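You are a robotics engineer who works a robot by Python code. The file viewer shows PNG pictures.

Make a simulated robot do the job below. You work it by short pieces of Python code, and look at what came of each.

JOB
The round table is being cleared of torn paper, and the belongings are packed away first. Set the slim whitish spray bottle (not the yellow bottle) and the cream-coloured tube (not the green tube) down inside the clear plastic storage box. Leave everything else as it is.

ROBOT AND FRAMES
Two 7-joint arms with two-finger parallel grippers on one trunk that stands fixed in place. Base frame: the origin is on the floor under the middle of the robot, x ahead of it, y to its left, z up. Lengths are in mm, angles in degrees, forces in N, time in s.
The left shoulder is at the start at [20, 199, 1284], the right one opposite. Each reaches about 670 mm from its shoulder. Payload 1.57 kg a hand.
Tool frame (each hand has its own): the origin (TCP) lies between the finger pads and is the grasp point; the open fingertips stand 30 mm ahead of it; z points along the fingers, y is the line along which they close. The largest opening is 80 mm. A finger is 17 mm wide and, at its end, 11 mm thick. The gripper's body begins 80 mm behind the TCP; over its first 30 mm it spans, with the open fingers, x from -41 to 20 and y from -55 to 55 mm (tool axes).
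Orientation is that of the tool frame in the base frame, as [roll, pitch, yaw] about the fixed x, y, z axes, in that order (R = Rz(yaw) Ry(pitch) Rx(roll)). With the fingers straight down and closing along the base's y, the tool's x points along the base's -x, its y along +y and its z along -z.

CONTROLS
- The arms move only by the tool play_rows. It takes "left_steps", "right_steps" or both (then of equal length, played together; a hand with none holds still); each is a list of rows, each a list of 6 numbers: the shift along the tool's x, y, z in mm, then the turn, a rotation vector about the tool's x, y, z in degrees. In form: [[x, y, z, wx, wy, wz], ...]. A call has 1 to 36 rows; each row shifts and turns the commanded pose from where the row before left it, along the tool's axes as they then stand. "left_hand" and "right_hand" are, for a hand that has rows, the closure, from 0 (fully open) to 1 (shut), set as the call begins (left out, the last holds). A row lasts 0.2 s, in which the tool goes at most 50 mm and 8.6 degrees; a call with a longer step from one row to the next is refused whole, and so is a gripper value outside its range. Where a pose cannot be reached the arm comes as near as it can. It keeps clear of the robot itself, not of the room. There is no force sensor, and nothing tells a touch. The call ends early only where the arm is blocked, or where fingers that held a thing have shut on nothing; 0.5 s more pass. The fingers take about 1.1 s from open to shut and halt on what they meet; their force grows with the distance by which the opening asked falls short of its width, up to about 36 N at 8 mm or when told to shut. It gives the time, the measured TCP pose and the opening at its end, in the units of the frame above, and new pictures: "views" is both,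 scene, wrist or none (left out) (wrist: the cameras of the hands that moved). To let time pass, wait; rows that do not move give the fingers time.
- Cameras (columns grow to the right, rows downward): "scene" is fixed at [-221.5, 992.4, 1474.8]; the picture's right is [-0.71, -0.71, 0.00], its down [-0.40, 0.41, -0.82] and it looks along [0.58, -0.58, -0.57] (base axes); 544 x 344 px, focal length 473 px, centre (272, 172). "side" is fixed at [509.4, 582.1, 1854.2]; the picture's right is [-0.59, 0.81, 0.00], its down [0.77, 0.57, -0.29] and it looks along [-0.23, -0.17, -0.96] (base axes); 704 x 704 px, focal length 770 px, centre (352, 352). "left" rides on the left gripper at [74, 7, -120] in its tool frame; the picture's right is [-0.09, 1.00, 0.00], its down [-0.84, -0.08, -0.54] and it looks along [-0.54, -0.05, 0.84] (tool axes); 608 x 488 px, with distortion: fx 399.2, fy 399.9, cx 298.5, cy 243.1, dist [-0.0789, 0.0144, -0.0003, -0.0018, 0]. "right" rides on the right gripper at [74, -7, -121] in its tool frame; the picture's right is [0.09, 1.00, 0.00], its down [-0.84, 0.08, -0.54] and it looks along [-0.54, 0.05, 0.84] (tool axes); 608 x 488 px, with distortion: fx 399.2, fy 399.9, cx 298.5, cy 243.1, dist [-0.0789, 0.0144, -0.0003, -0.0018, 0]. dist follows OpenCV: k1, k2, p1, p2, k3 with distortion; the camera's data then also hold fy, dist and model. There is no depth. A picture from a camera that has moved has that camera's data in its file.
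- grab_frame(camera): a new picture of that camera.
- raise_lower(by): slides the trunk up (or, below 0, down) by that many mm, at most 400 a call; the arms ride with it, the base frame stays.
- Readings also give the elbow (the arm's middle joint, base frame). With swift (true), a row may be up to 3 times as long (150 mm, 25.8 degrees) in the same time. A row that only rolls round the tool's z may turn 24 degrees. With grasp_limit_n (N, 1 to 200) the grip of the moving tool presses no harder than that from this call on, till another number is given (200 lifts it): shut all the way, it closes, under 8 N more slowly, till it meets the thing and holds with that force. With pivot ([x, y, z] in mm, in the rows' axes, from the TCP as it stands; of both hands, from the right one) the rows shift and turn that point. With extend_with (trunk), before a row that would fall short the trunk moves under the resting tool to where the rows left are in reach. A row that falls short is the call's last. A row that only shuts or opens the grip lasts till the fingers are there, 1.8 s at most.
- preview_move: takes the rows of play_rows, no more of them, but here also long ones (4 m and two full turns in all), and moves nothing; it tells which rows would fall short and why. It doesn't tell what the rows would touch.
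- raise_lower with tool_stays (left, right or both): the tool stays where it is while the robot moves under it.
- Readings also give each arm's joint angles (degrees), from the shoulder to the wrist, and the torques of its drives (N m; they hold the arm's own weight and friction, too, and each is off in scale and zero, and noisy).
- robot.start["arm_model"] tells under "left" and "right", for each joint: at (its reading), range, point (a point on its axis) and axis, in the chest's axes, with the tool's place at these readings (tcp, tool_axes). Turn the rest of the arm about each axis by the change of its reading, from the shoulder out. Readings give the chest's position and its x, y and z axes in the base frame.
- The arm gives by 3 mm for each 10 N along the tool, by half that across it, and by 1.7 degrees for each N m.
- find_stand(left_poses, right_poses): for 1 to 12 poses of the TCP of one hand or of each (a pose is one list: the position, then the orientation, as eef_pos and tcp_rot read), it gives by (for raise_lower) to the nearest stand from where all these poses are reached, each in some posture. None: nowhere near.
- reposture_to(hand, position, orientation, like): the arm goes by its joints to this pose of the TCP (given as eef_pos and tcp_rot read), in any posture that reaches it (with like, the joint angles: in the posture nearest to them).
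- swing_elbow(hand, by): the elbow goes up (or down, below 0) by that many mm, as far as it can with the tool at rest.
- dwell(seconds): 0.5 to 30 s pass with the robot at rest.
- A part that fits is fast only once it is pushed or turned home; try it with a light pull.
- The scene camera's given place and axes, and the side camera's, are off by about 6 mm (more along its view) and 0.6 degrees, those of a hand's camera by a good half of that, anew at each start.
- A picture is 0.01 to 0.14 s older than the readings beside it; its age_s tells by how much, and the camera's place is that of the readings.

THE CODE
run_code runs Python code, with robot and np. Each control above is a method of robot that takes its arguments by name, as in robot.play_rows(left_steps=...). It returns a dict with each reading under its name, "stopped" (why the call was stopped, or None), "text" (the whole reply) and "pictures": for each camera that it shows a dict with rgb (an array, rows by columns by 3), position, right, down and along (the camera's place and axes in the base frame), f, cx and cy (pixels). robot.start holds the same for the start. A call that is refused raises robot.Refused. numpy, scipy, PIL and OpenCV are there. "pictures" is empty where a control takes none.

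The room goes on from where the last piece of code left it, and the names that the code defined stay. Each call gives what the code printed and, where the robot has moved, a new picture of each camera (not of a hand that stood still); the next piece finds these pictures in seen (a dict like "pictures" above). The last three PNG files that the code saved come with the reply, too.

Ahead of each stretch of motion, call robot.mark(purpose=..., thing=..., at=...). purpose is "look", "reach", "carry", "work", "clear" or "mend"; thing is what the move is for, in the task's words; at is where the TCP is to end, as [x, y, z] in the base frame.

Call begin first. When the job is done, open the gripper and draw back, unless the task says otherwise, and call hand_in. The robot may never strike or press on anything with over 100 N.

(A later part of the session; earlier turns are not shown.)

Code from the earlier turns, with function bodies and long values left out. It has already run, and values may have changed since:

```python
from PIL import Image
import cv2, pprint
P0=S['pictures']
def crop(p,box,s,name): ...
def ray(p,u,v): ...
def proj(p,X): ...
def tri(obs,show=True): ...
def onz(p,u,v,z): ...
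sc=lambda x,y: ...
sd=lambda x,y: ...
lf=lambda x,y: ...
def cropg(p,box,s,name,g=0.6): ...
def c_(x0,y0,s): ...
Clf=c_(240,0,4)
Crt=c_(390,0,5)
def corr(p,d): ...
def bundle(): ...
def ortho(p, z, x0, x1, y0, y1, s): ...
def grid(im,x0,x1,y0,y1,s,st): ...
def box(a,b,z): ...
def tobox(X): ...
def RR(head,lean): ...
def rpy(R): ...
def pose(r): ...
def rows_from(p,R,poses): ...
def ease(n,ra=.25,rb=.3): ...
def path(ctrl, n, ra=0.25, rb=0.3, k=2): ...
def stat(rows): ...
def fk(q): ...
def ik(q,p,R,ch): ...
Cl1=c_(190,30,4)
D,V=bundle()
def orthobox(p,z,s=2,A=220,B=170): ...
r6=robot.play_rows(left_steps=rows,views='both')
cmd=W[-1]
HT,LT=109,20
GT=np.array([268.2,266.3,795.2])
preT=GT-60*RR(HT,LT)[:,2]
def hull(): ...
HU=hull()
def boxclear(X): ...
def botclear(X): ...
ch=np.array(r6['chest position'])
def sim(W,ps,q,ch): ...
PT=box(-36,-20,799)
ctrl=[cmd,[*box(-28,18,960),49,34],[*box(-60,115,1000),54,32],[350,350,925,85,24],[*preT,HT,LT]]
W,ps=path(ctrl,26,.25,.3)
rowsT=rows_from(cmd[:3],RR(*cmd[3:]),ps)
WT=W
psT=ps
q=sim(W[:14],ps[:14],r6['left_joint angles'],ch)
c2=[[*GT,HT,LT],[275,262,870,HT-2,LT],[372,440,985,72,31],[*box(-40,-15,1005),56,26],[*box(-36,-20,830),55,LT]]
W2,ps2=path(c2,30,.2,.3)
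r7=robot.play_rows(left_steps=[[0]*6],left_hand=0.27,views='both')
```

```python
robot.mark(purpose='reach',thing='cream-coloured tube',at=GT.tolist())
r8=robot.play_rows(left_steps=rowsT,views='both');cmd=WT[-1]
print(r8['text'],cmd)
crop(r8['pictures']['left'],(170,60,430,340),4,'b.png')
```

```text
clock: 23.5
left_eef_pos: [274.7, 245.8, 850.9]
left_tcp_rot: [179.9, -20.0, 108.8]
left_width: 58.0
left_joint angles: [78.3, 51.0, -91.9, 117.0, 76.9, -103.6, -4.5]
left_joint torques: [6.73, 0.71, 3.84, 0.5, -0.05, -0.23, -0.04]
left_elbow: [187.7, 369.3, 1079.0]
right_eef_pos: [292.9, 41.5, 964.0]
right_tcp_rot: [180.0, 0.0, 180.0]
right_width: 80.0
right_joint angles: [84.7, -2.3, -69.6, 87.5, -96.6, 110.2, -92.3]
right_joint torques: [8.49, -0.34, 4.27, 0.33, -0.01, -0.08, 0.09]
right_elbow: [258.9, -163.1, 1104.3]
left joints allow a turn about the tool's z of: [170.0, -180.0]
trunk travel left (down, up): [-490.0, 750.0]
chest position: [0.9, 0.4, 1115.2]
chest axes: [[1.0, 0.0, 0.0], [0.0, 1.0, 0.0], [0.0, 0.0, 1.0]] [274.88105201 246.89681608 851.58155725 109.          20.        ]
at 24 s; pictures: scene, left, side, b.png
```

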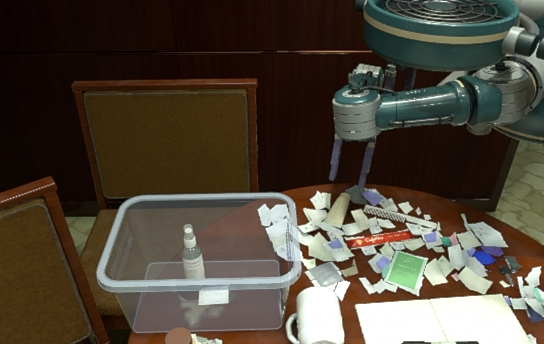

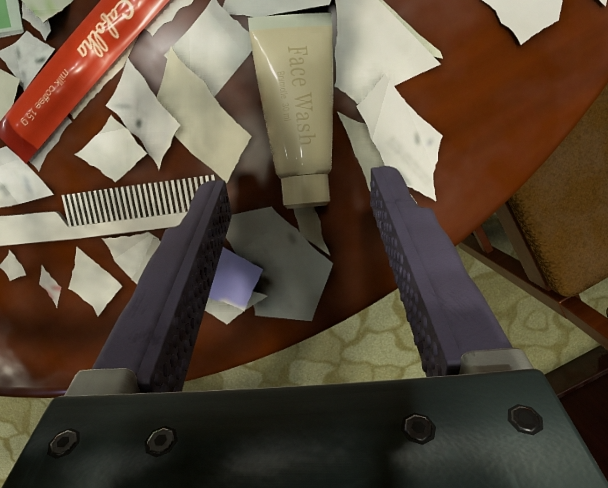

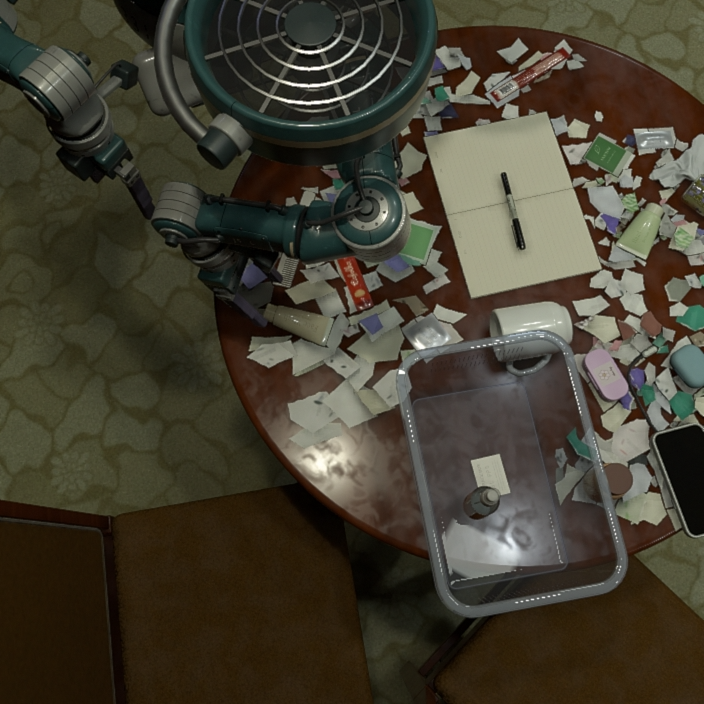

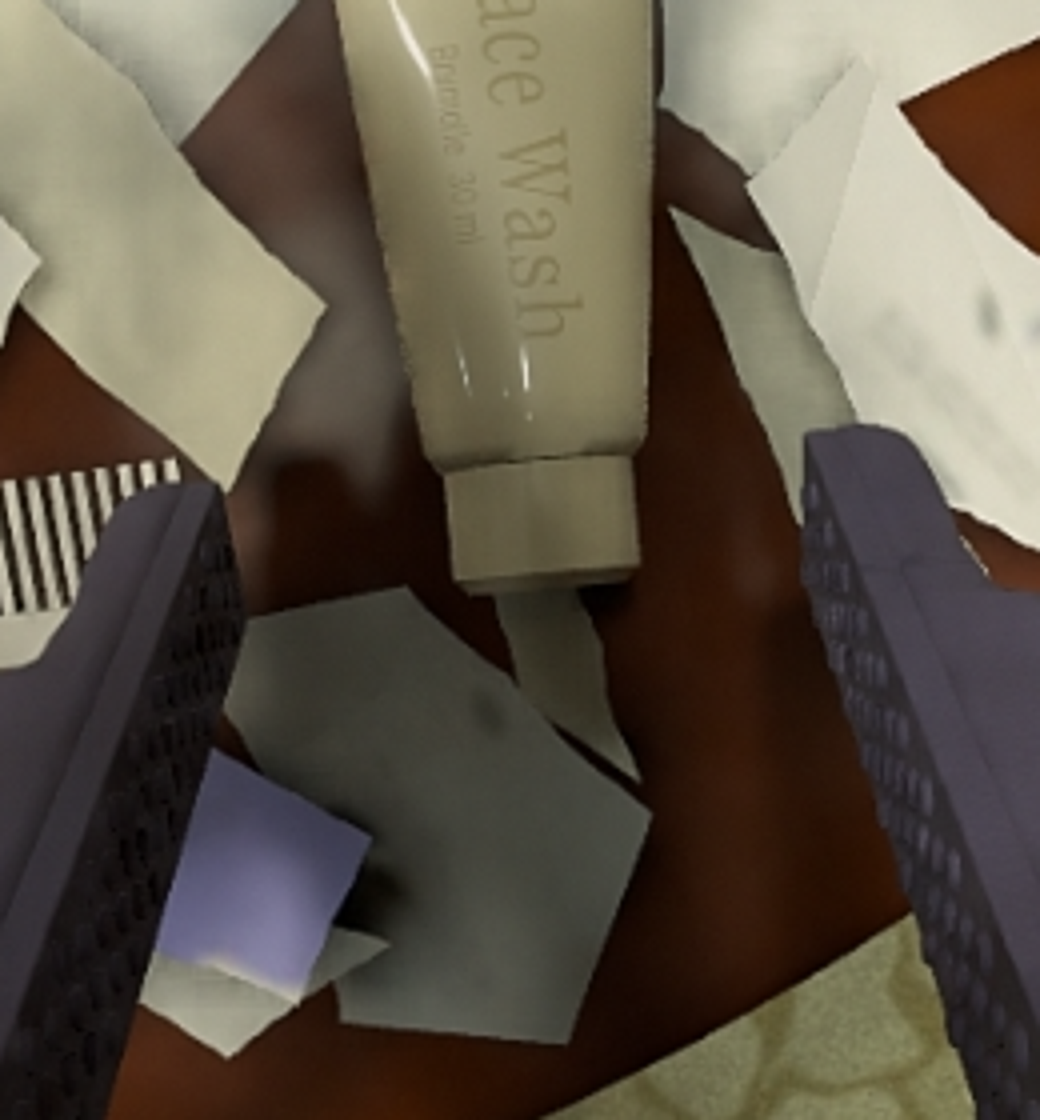

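```python
Cl8=c_(170,60,4);L8=corr(r8['pictures']['left'],D['left'])
for n,(u,v,z) in dict(cap1=(640,566,776),cap2=(452,581,776),sh1=(646,430,775),sh2=(424,448,775)).items(): print(n,onz(L8,*Cl8(u,v),z))
print('B',tri([(L8,*Cl8(326,305)),(V['l1'],*Cl1(419,1178)),(V['left'],*Clf(230,183)),(V['right'],*Crt(554,207))]))
print('tip',tri([(L8,*Cl8(668,205)),(V['l1'],*Cl1(545,948)),(V['left'],*Clf(329,338))]))
print('tip2',tri([(L8,*Cl8(641,785)),(V['l1'],*Cl1(845,1258)),(V['left'],*Clf(59,420)),(V['right'],*Crt(247,436))]))
for z in (0,):
    R=RR(HT,LT);X=[GT+R@[x,y,30] for x in(-8.5,8.5) for y in(-33,-22,22,33)]
    im=np.array(Image.open('b.png'))
    for uv in proj(L8,X): cv2.circle(im,tuple((((uv-[170,60])+.5)*4).astype(int).tolist()),5,(255,0,0),-1)
    Image.fromarray(im).save('a.png')
```

```text
cap1 [286.7 252.6 776. ]
cap2 [262.7 244.4 776. ]
sh1 [282.9 270.1 775. ]
sh2 [254.9 260.6 775. ]
B (array([237.6, 274.3, 769.1]), [1.3, 0.2, 0.9, 0.2])
tip (array([279.1, 297.9, 772.5]), [1.2, 0.9, 1.0])
tip2 (array([296.6, 219.1, 761.9]), [1.1, 0.6, 0.4, 0.2])
at 24 s; pictures: a.png
```

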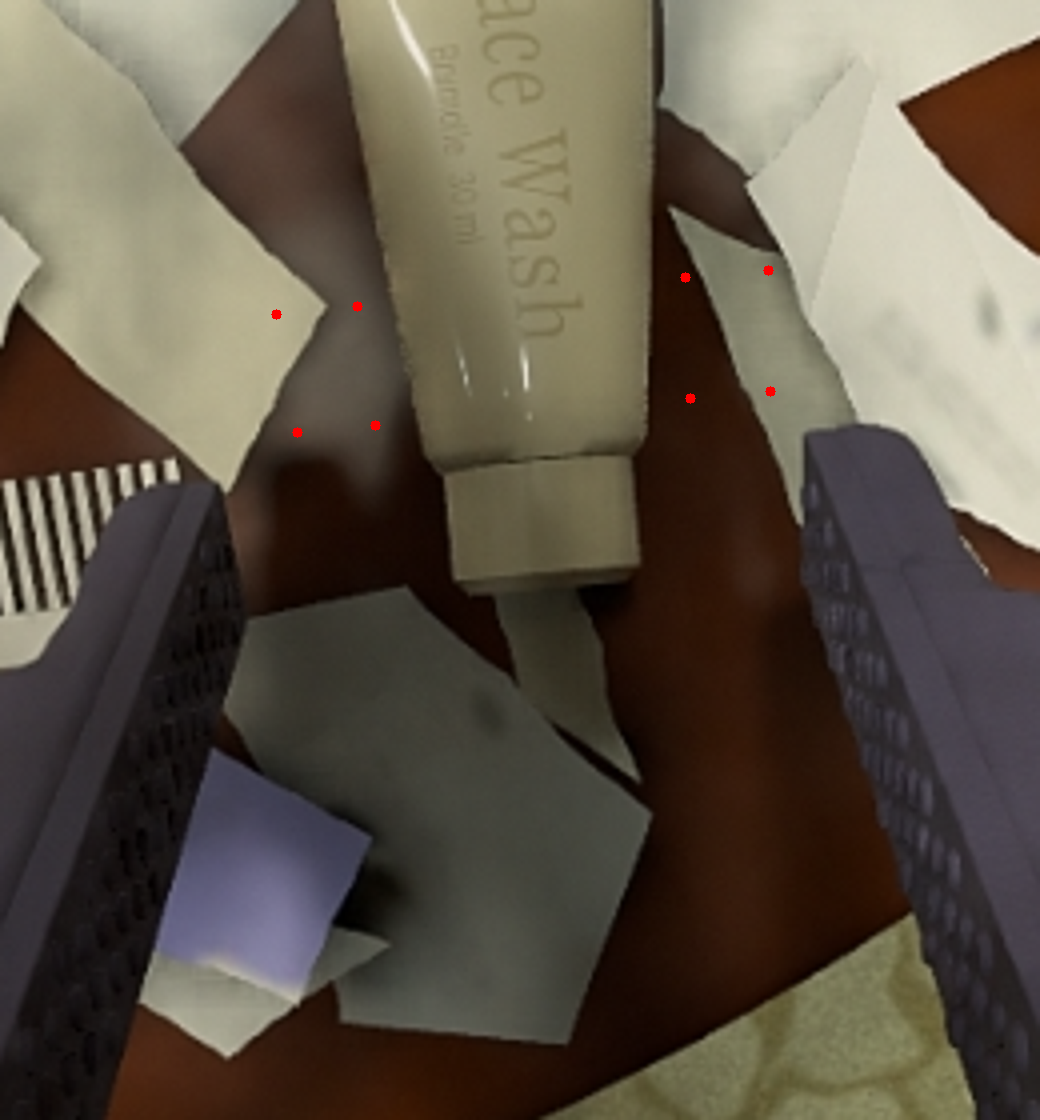

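```python
GT=np.array([268.6,265.0,794.8])
W,ps=path([cmd,[*GT,HT,LT]],7,.3,.6)
rows=rows_from(cmd[:3],RR(*cmd[3:]),ps);stat(rows)
robot.mark(purpose='reach',thing='cream-coloured tube',at=GT.tolist())
r9=robot.play_rows(left_steps=rows,left_hand=0.47,views='wrist');cmd=W[-1]
print(r9['stopped'],r9['left_eef_pos'],r9['left_tcp_rot'],r9['left_width'],r9['left_joint torques'])
crop(r9['pictures']['left'],(150,0,450,330),3,'a.png')
if r9['stopped'] is None and np.linalg.norm(np.array(r9['left_eef_pos'])-GT)<2.8:
    r10=robot.play_rows(left_steps=[[0]*6],left_hand=1,grasp_limit_n=14,views='both')
    print(r10['text'])
    crop(r10['pictures']['left'],(150,0,450,330),3,'b.png')
```

```text
7 rows, max 12.6 0.0
None [267.8, 263.5, 795.8] [-179.9, -20.1, 108.9] 43.3 [5.89, 0.83, 3.11, 0.67, -0.25, -0.2, 0.09]
clock: 26.5
left_eef_pos: [268.2, 263.6, 796.3]
left_tcp_rot: [180.0, -20.1, 108.9]
left_width: 32.3
left_joint angles: [70.7, 52.8, -96.0, 112.8, 67.7, -95.2, -7.7]
left_joint torques: [6.64, 1.24, 3.5, 0.96, -0.06, -0.23, 0.01]
left_elbow: [179.2, 373.0, 1055.7]
right_eef_pos: [292.9, 41.5, 963.9]
right_tcp_rot: [180.0, 0.0, 180.0]
right_width: 80.0
right_joint angles: [84.7, -2.3, -69.6, 87.5, -96.6, 110.2, -92.3]
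right_joint torques: [8.86, -0.45, 4.39, 0.24, 0.08, -0.05, 0.05]
right_elbow: [258.9, -163.1, 1104.3]
left joints allow a turn about the tool's z of: [170.0, -190.0]
trunk travel left (down, up): [-490.0, 750.0]
chest position: [0.9, 0.4, 1115.1]
chest axes: [[1.0, 0.0, 0.0], [0.0, 1.0, 0.0], [0.0, 0.0, 1.0]]
at 27 s; pictures: scene, left, side, a.png, b.png
```

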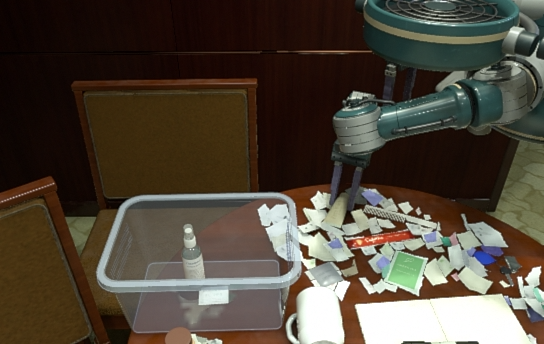

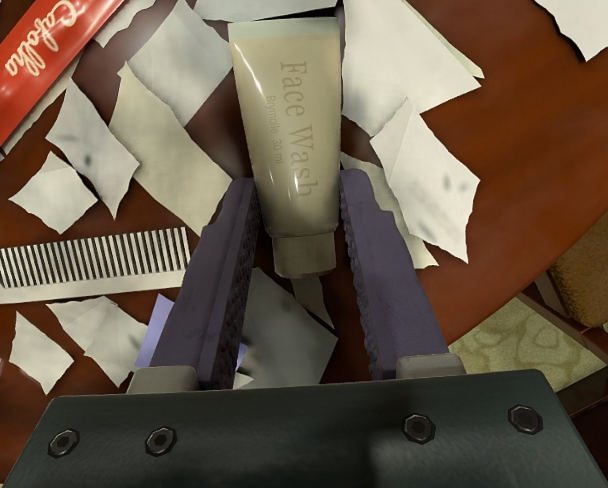

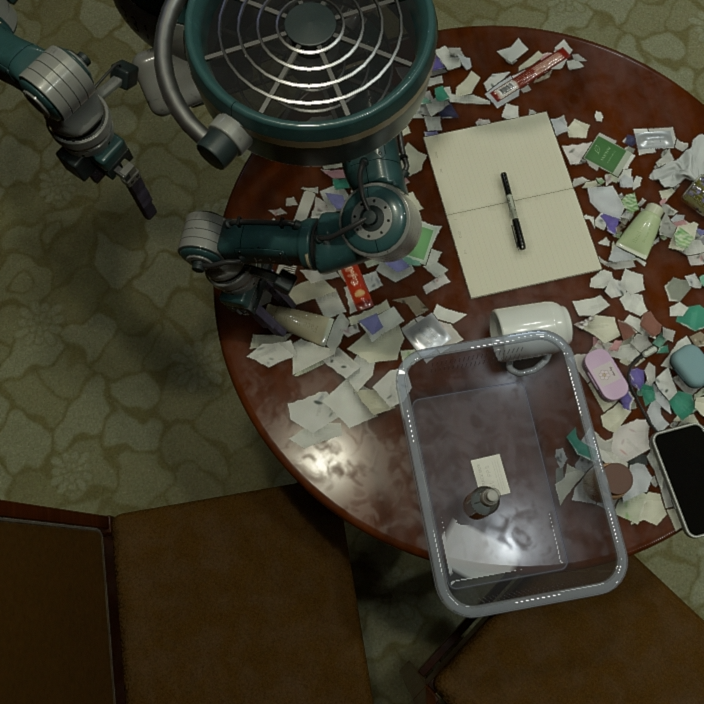

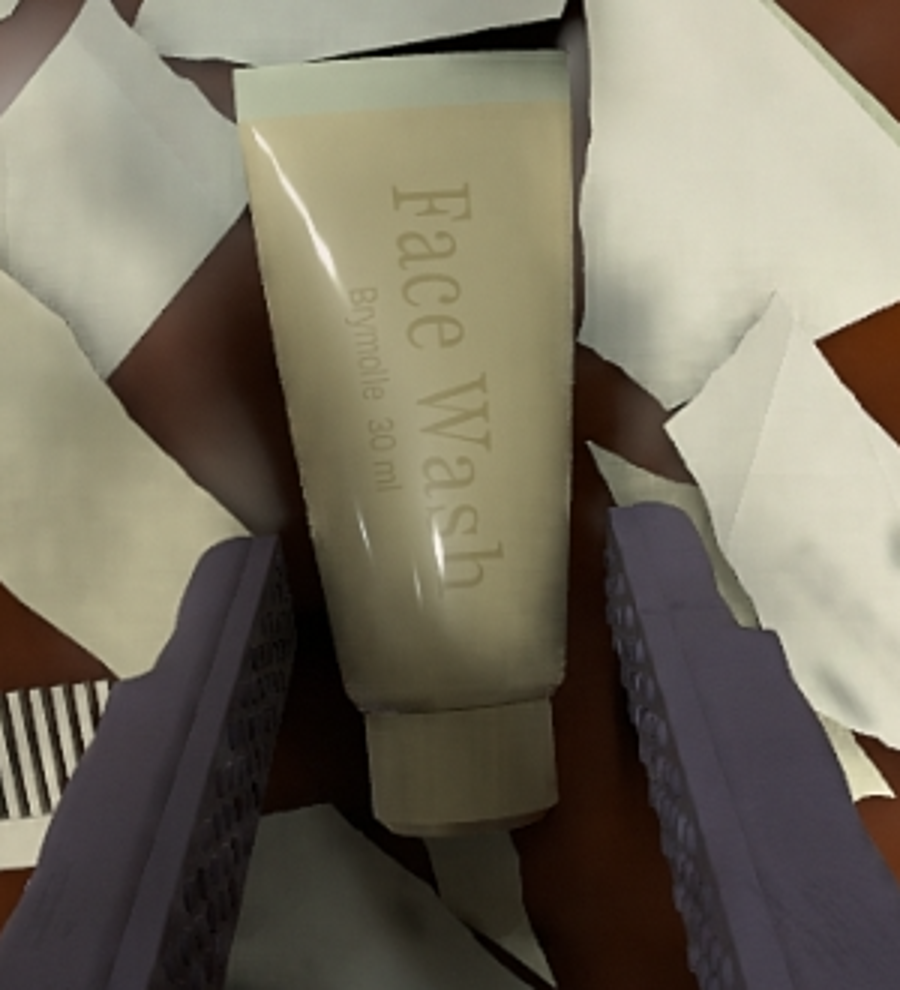

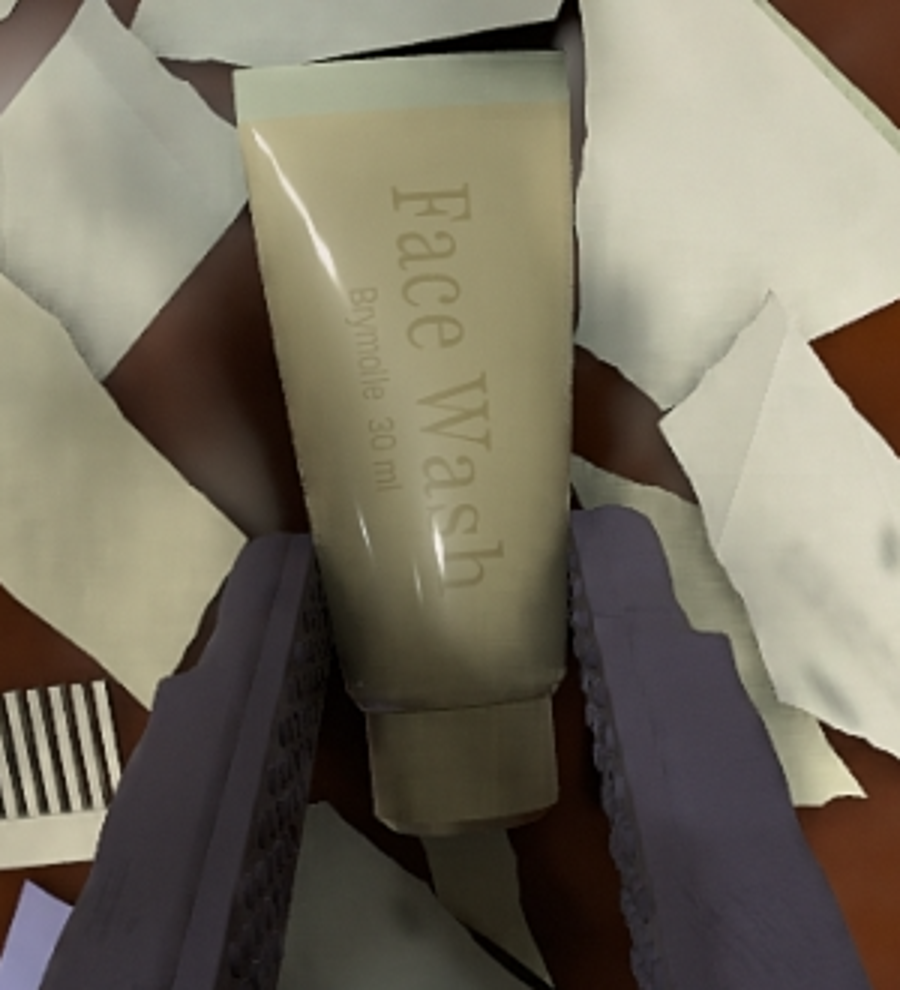

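```python
robot.mark(purpose='carry',thing='cream-coloured tube',at=PT.tolist())
W,ps=path([cmd,[269.5,263,840,HT,LT]],5,.7,.3)
rows=rows_from(cmd[:3],RR(*cmd[3:]),ps);stat(rows)
r11=robot.play_rows(left_steps=rows,views='both');cmd=W[-1]
print(r11['stopped'],r11['left_eef_pos'],r11['left_tcp_rot'],r11['left_width'])
crop(r11['pictures']['left'],(150,0,450,330),3,'a.png')
crop(r11['pictures']['scene'],(280,140,400,250),7,'b.png')
```

```text
5 rows, max 13.9 0.0
None [269.6, 262.6, 839.7] [-179.9, -19.9, 108.9] 32.3
at 28 s; pictures: scene, left, side, a.png, b.png
```

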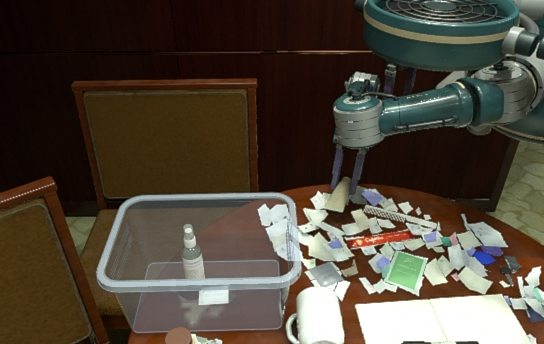

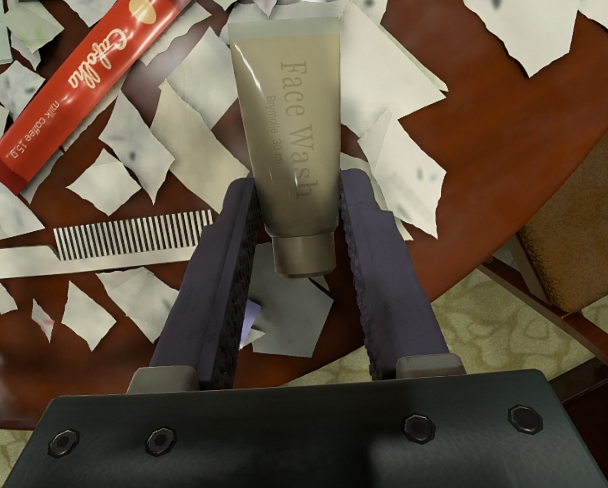

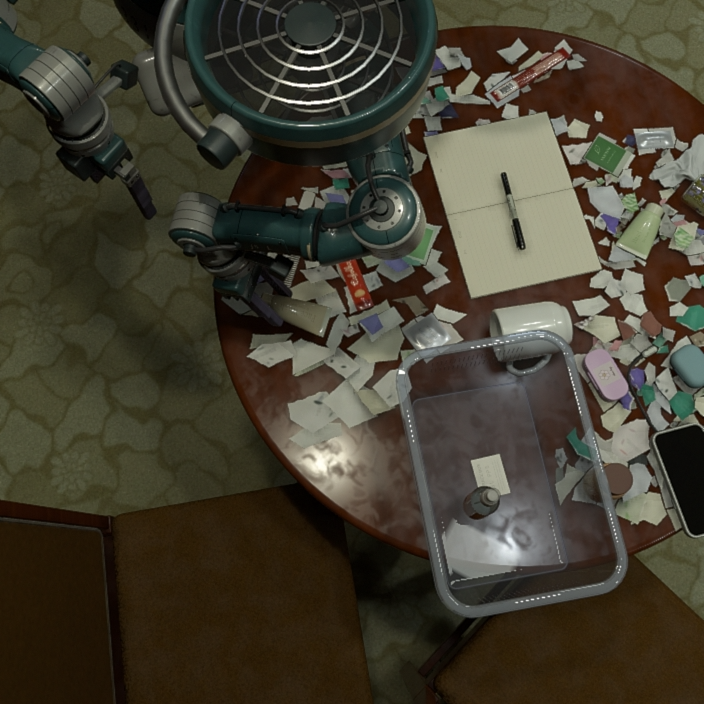

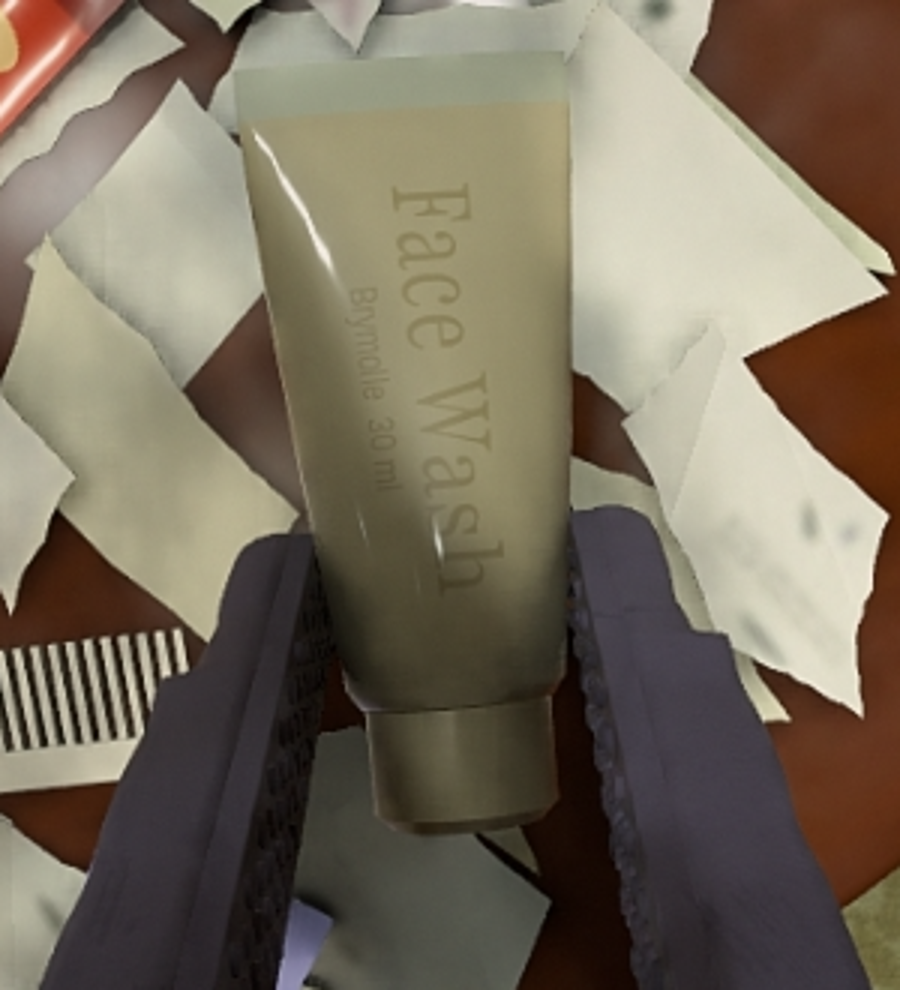

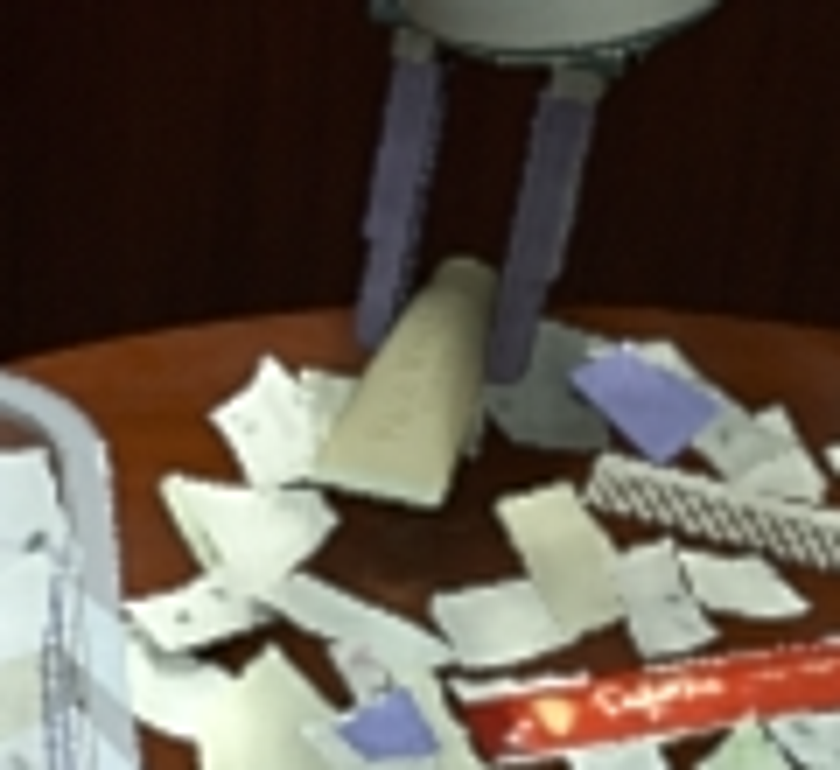

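```python
u=np.array([-.3256,.9455,0]);v=np.array([.9455,.3256,0]);TB=[]
for s in np.linspace(0,102,18):
    w=12+10*s/102;zt_=790-24*s/102
    for y in np.linspace(-w,w,5):
        for z in(760.5,zt_): TB.append(np.array([275,246,0])+s*u+y*v+[0,0,z])
TB=(np.array(TB)-[268.2,263.8,795.8])@RR(HT,LT)
def sim2(W,ps):
    for w,(a,b) in zip(W,ps):
        X=HU@b.T+a;Y=TB@b.T+a;wr=a-210*b[:,2]
        print(w.round(),tobox(w)[:2].round(),'fan',round(np.linalg.norm(wr[:2]-[129,254])),round(wr[2]),'hand',round(boxclear(X)),round(botclear(X)),'tube',round(boxclear(Y)),round(botclear(Y)))
PT=box(-37,-24,799);HP=56
c2=[cmd,[295,290,900,100,23],[368,430,985,72,33],[*box(-55,0,1003),57,29],[*box(-40,-24,925),HP,22],[*PT[:2],822,HP,LT]]
W2,ps2=path(c2,30,.2,.35)
sim2(W2,ps2);sim2([np.r_[PT,HP,LT]],[(PT,RR(HP,LT))])
rows2=rows_from(cmd[:3],RR(*cmd[3:]),ps2);stat(rows2)
print(robot.preview_move(left_steps=rows_from(cmd[:3],RR(*cmd[3:]),ps2+[(PT,RR(HP,LT))]))['text'])
```

```text
[271. 264. 843. 109.  20.] [-289.  257.] fan 175 1040 hand 160 327 tube 131 293
[274. 268. 850. 107.  21.] [-284.  257.] fan 176 1047 hand 161 326 tube 127 288
[280. 275. 862. 105.  21.] [-276.  256.] fan 179 1058 hand 164 323 tube 120 279
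[287. 285. 877. 103.  22.] [-263.  254.] fan 181 1071 hand 169 320 tube 110 267
[296. 298. 892.  99.  23.] [-248.  252.] fan 184 1085 hand 163 312 tube 98 253
[305. 313. 907.  96.  24.] [-231.  248.] fan 187 1099 hand 145 300 tube 81 237
[315. 329. 921.  92.  26.] [-212.  244.] fan 190 1110 hand 125 287 tube 65 222
[324. 346. 934.  89.  27.] [-193.  238.] fan 193 1121 hand 105 273 tube 52 207
[334. 364. 945.  85.  28.] [-174.  233.] fan 197 1130 hand 87 254 tube 46 190
[341. 384. 956.  82.  29.] [-155.  224.] fan 199 1138 hand 71 233 tube 46 171
[345. 405. 965.  78.  30.] [-137.  212.] fan 199 1147 hand 58 210 tube 45 152
[345. 428. 974.  75.  31.] [-120.  196.] fan 200 1154 hand 50 187 tube 46 133
[341. 451. 981.  72.  31.] [-106.  177.] fan 200 1160 hand 42 164 tube 48 115
[333. 475. 987.  69.  32.] [-95. 155.] fan 203 1166 hand 43 143 tube 45 97
[322. 498. 991.  66.  31.] [-86. 131.] fan 208 1170 hand 47 125 tube 40 82
[309. 521. 994.  64.  31.] [-79. 105.] fan 215 1174 hand 52 112 tube 42 70
[294. 544. 996.  63.  30.] [-73.  79.] fan 227 1177 hand 51 101 tube 44 65
[280. 566. 995.  61.  30.] [-67.  53.] fan 243 1178 hand 51 93 tube 53 61
[266. 589. 992.  59.  29.] [-60.  28.] fan 262 1176 hand 57 79 tube 70 55
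[253. 610. 983.  57.  27.] [-53.   4.] fan 284 1169 hand 67 65 tube 79 44
[246. 625. 964.  56.  25.] [-47. -12.] fan 304 1153 hand 48 46 tube 56 29
[245. 632. 939.  56.  24.] [-44. -18.] fan 315 1131 hand 36 35 tube 45 23
[244. 636. 914.  56.  23.] [-42. -20.] fan 322 1108 hand 30 33 tube 40 23
[244. 638. 892.  56.  22.] [-40. -22.] fan 327 1087 hand 26 26 tube 36 21
[244. 639. 872.  56.  21.] [-39. -23.] fan 331 1067 hand 23 25 tube 32 22
[244. 640. 854.  56.  21.] [-38. -24.] fan 333 1051 hand 20 25 tube 30 22
[245. 641. 840.  56.  20.] [-38. -24.] fan 335 1037 hand 19 25 tube 28 22
[245. 641. 830.  56.  20.] [-37. -24.] fan 336 1027 hand 17 24 tube 27 22
[245. 641. 824.  56.  20.] [-37. -24.] fan 336 1021 hand 17 24 tube 26 22
[245. 641. 822.  56.  20.] [-37. -24.] fan 336 1019 hand 16 24 tube 26 22
[245. 641. 799.  56.  20.] [-37. -24.] fan 336 996 hand 14 24 tube 24 22
30 rows, max 26.8 3.8
every row is in reach
at 28 s; pictures: scene, side
```

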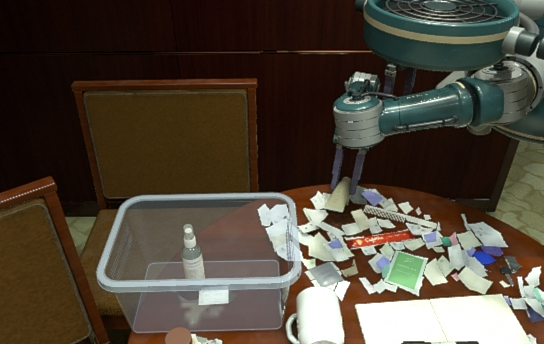

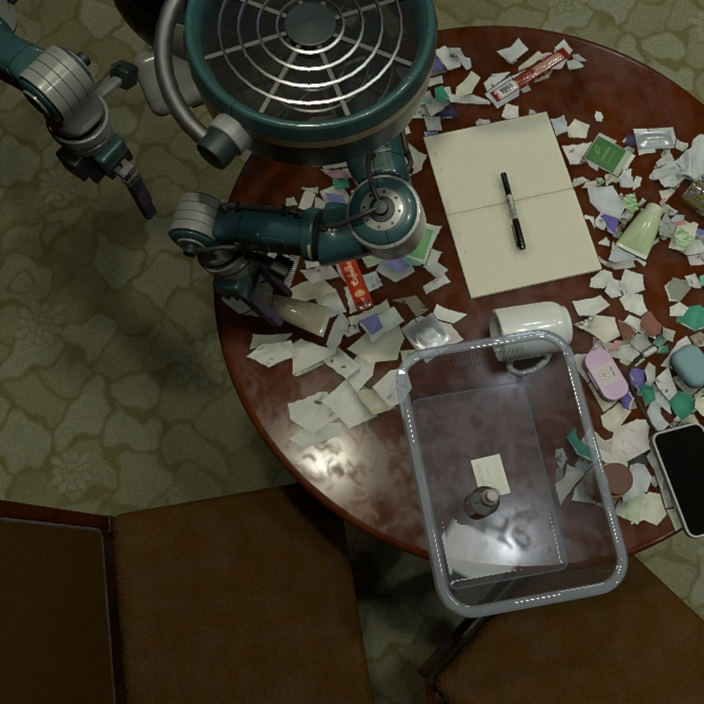

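```python
PT=box(-33,-23,799)
c2=[cmd,[295,290,900,100,23],[368,430,985,72,33],[*box(-55,0,1000),57,29],[*box(-37,-24,925),HP,22],[*PT[:2],820,HP,LT]]
W2,ps2=path(c2,30,.2,.35)
rows2=rows_from(cmd[:3],RR(*cmd[3:]),ps2);stat(rows2)
sim2([np.r_[PT,HP,LT]],[(PT,RR(HP,LT))])
t=robot.preview_move(left_steps=rows_from(cmd[:3],RR(*cmd[3:]),ps2+[(PT,RR(HP,LT))]))['text'];print(t)
if 'every row is in reach' in t:
    robot.mark(purpose='carry',thing='cream-coloured tube',at=PT.tolist())
    r12=robot.play_rows(left_steps=rows2,views='both');cmd=W2[-1]
    print(r12['text'],cmd)
    crop(r12['pictures']['scene'],(130,140,330,340),5,'b.png')
```

```text
30 rows, max 26.8 3.9
[249. 643. 799.  56.  20.] [-33. -23.] fan 339 996 hand 15 20 tube 25 21
every row is in reach
clock: 34.4
left_eef_pos: [250.3, 643.6, 821.2]
left_tcp_rot: [-179.8, -19.9, 56.0]
left_width: 32.3
left_joint angles: [79.6, 84.7, -109.1, 49.8, 101.1, -48.7, -158.2]
left_joint torques: [3.18, 1.42, 3.03, -1.39, -0.07, 0.25, 0.01]
left_elbow: [65.6, 436.0, 1098.2]
right_eef_pos: [292.8, 41.4, 964.0]
right_tcp_rot: [180.0, 0.0, 180.0]
right_width: 80.0
right_joint angles: [84.8, -2.3, -69.6, 87.5, -96.5, 110.3, -92.3]
right_joint torques: [8.96, -0.13, 4.16, 0.33, 0.02, -0.06, 0.06]
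right_elbow: [258.9, -163.1, 1104.3]
left joints allow a turn about the tool's z of: [10.0, -330.0]
trunk travel left (down, up): [-490.0, 750.0]
chest position: [0.3, -0.4, 1113.7]
chest axes: [[1.0, 0.0, -0.0001], [0.0, 1.0, -0.0001], [0.0001, 0.0001, 1.0]] [248.508 643.37  820.     56.     20.   ]
at 34 s; pictures: scene, left, side, b.png
```

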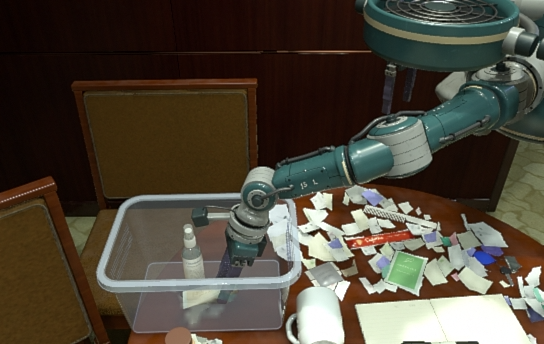

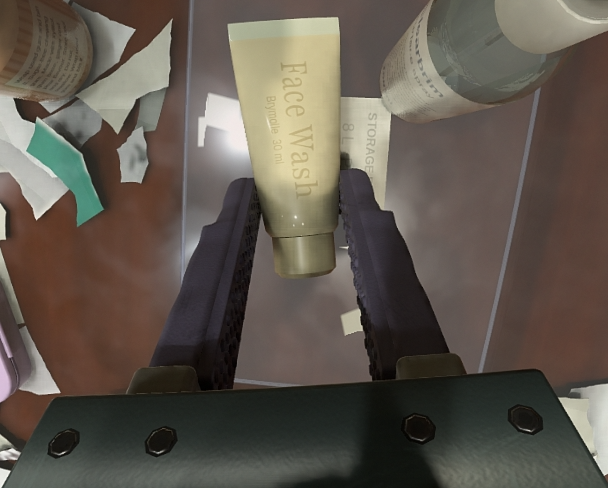

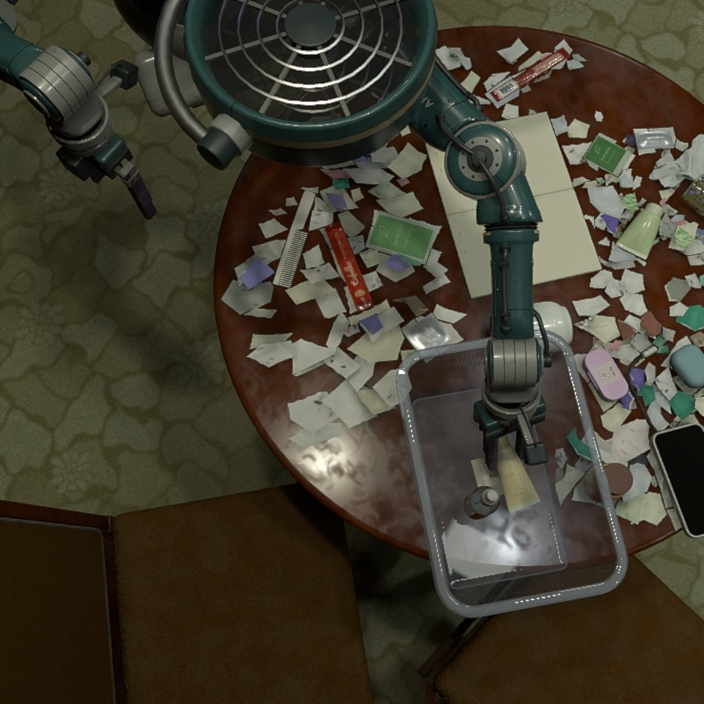

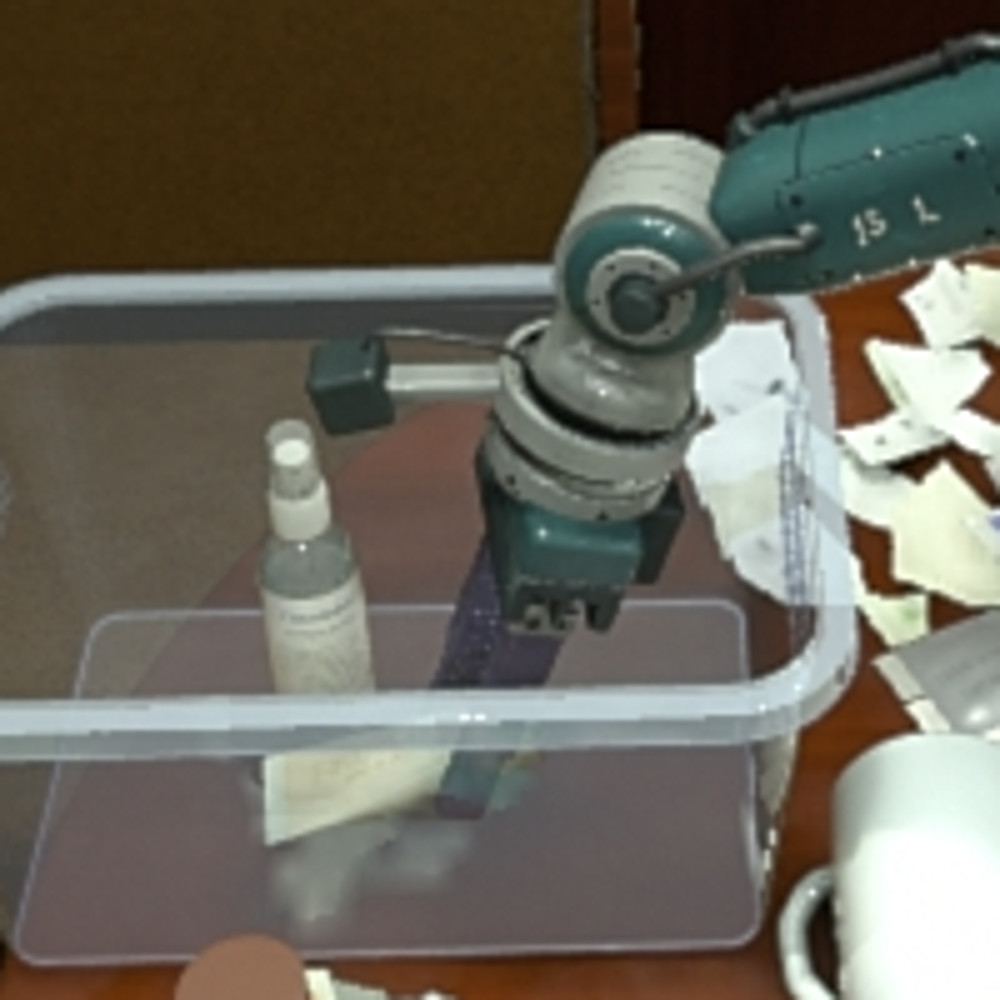

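```python
W,ps=path([cmd,[*PT[:2],797.5,HP,LT]],5,.2,.7)
rows=rows_from(cmd[:3],RR(*cmd[3:]),ps);stat(rows)
robot.mark(purpose='carry',thing='cream-coloured tube',at=[*PT[:2].tolist(),798])
r13=robot.play_rows(left_steps=rows,views='both');cmd=W[-1]
print(r13['stopped'],r13['left_eef_pos'],r13['left_tcp_rot'],r13['left_width'],r13['left_joint torques'])
c3=[cmd,[*box(-36,-22,900),HP,21],[*box(-55,-5,1000),HP,25]]
W3,ps3=path(c3,12,.35,.35)
rows3=rows_from(cmd[:3],RR(*cmd[3:]),ps3);stat(rows3);sim2(W3,ps3)
print(robot.preview_move(left_steps=rows3)['text'])
```

```text
5 rows, max 6.5 0.0
None [249.6, 644.5, 797.8] [-179.8, -19.9, 56.1] 32.3 [2.84, 2.44, 2.16, -1.3, -0.05, 0.3, -0.01]
12 rows, max 22.9 0.7
[248. 643. 802.  56.  20.] [-33. -23.] fan 339 999 hand 15 20 tube 25 21
[248. 643. 814.  56.  20.] [-34. -23.] fan 338 1011 hand 17 21 tube 27 21
[248. 642. 832.  56.  20.] [-34. -22.] fan 336 1029 hand 19 21 tube 29 20
[248. 640. 854.  56.  21.] [-36. -21.] fan 333 1051 hand 23 22 tube 33 19
[247. 638. 877.  56.  21.] [-38. -20.] fan 330 1073 hand 27 24 tube 37 18
[247. 635. 900.  56.  22.] [-40. -18.] fan 325 1095 hand 31 26 tube 41 17
[247. 631. 922.  56.  22.] [-43. -16.] fan 320 1117 hand 36 34 tube 46 21
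[247. 627. 945.  56.  23.] [-46. -13.] fan 314 1138 hand 41 38 tube 51 19
[246. 623. 966.  56.  24.] [-49. -10.] fan 307 1159 hand 50 50 tube 58 28
[246. 619. 984.  56.  24.] [-52.  -8.] fan 301 1175 hand 62 64 tube 70 44
[246. 616. 996.  56.  25.] [-54.  -6.] fan 297 1186 hand 72 75 tube 79 55
[ 246.  615. 1000.   56.   25.] [-55.  -5.] fan 295 1190 hand 75 79 tube 83 59
every row is in reach
at 36 s; pictures: scene, left, side
```

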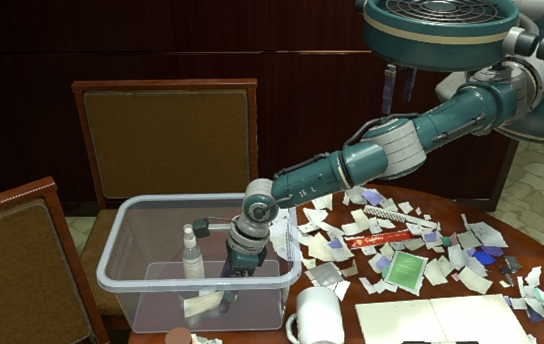

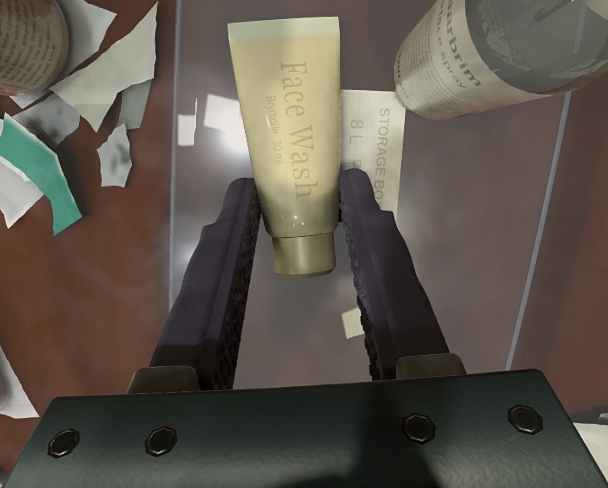

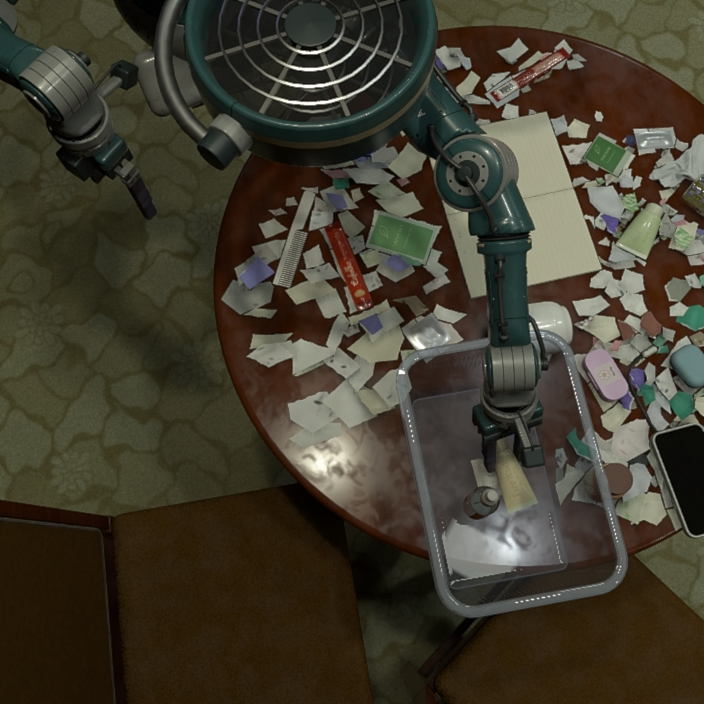

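```python
robot.mark(purpose='clear',thing='cream-coloured tube',at=W3[-1][:3].tolist())
r14=robot.play_rows(left_steps=[[0]*6],left_hand=0.38)
print(r14['stopped'],r14['left_width'])
if r14['left_width']>45:
    r15=robot.play_rows(left_steps=rows3[:8]);print(r15['stopped'],r15['left_eef_pos'])
    if r15['stopped'] is None:
        r16=robot.play_rows(left_steps=rows3[8:],left_hand=0,views='both');print(r16['text'])
PF={c:robot.grab_frame(camera=c)['pictures'][c] for c in ['scene','side']}
a=np.array(P0['side']['rgb']).astype(float);b=np.array(PF['side']['rgb']).astype(float)
Image.fromarray(np.clip(np.abs(a-b)*3,0,255).astype(np.uint8)).resize((1056,1056)).save('a.png')
crop(PF['scene'],(85,150,400,344),4,'b.png')
```

```text
None 49.7
None [245.8, 628.3, 946.5]
clock: 40.1
left_eef_pos: [246.5, 617.7, 999.7]
left_tcp_rot: [179.9, -25.0, 56.1]
left_width: 79.7
left_joint angles: [96.2, 97.5, -75.8, 76.5, 70.6, -88.4, -148.2]
left_joint torques: [2.65, -1.77, 4.22, 0.8, -0.2, 0.2, 0.04]
left_elbow: [12.4, 438.9, 1117.5]
right_eef_pos: [292.8, 41.8, 963.9]
right_tcp_rot: [180.0, 0.0, 180.0]
right_width: 80.0
right_joint angles: [84.8, -2.4, -69.6, 87.4, -96.5, 110.3, -92.3]
right_joint torques: [9.09, -0.39, 4.29, -0.16, -0.01, -0.03, 0.05]
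right_elbow: [258.9, -163.1, 1104.3]
left joints allow a turn about the tool's z of: [20.0, -320.0]
trunk travel left (down, up): [-488.0, 752.0]
chest position: [0.3, -0.3, 1113.8]
chest axes: [[1.0, 0.0, 0.0], [0.0, 1.0, 0.0], [0.0, 0.0, 1.0]]
at 40 s; pictures: scene, left, side, a.png, b.png
```

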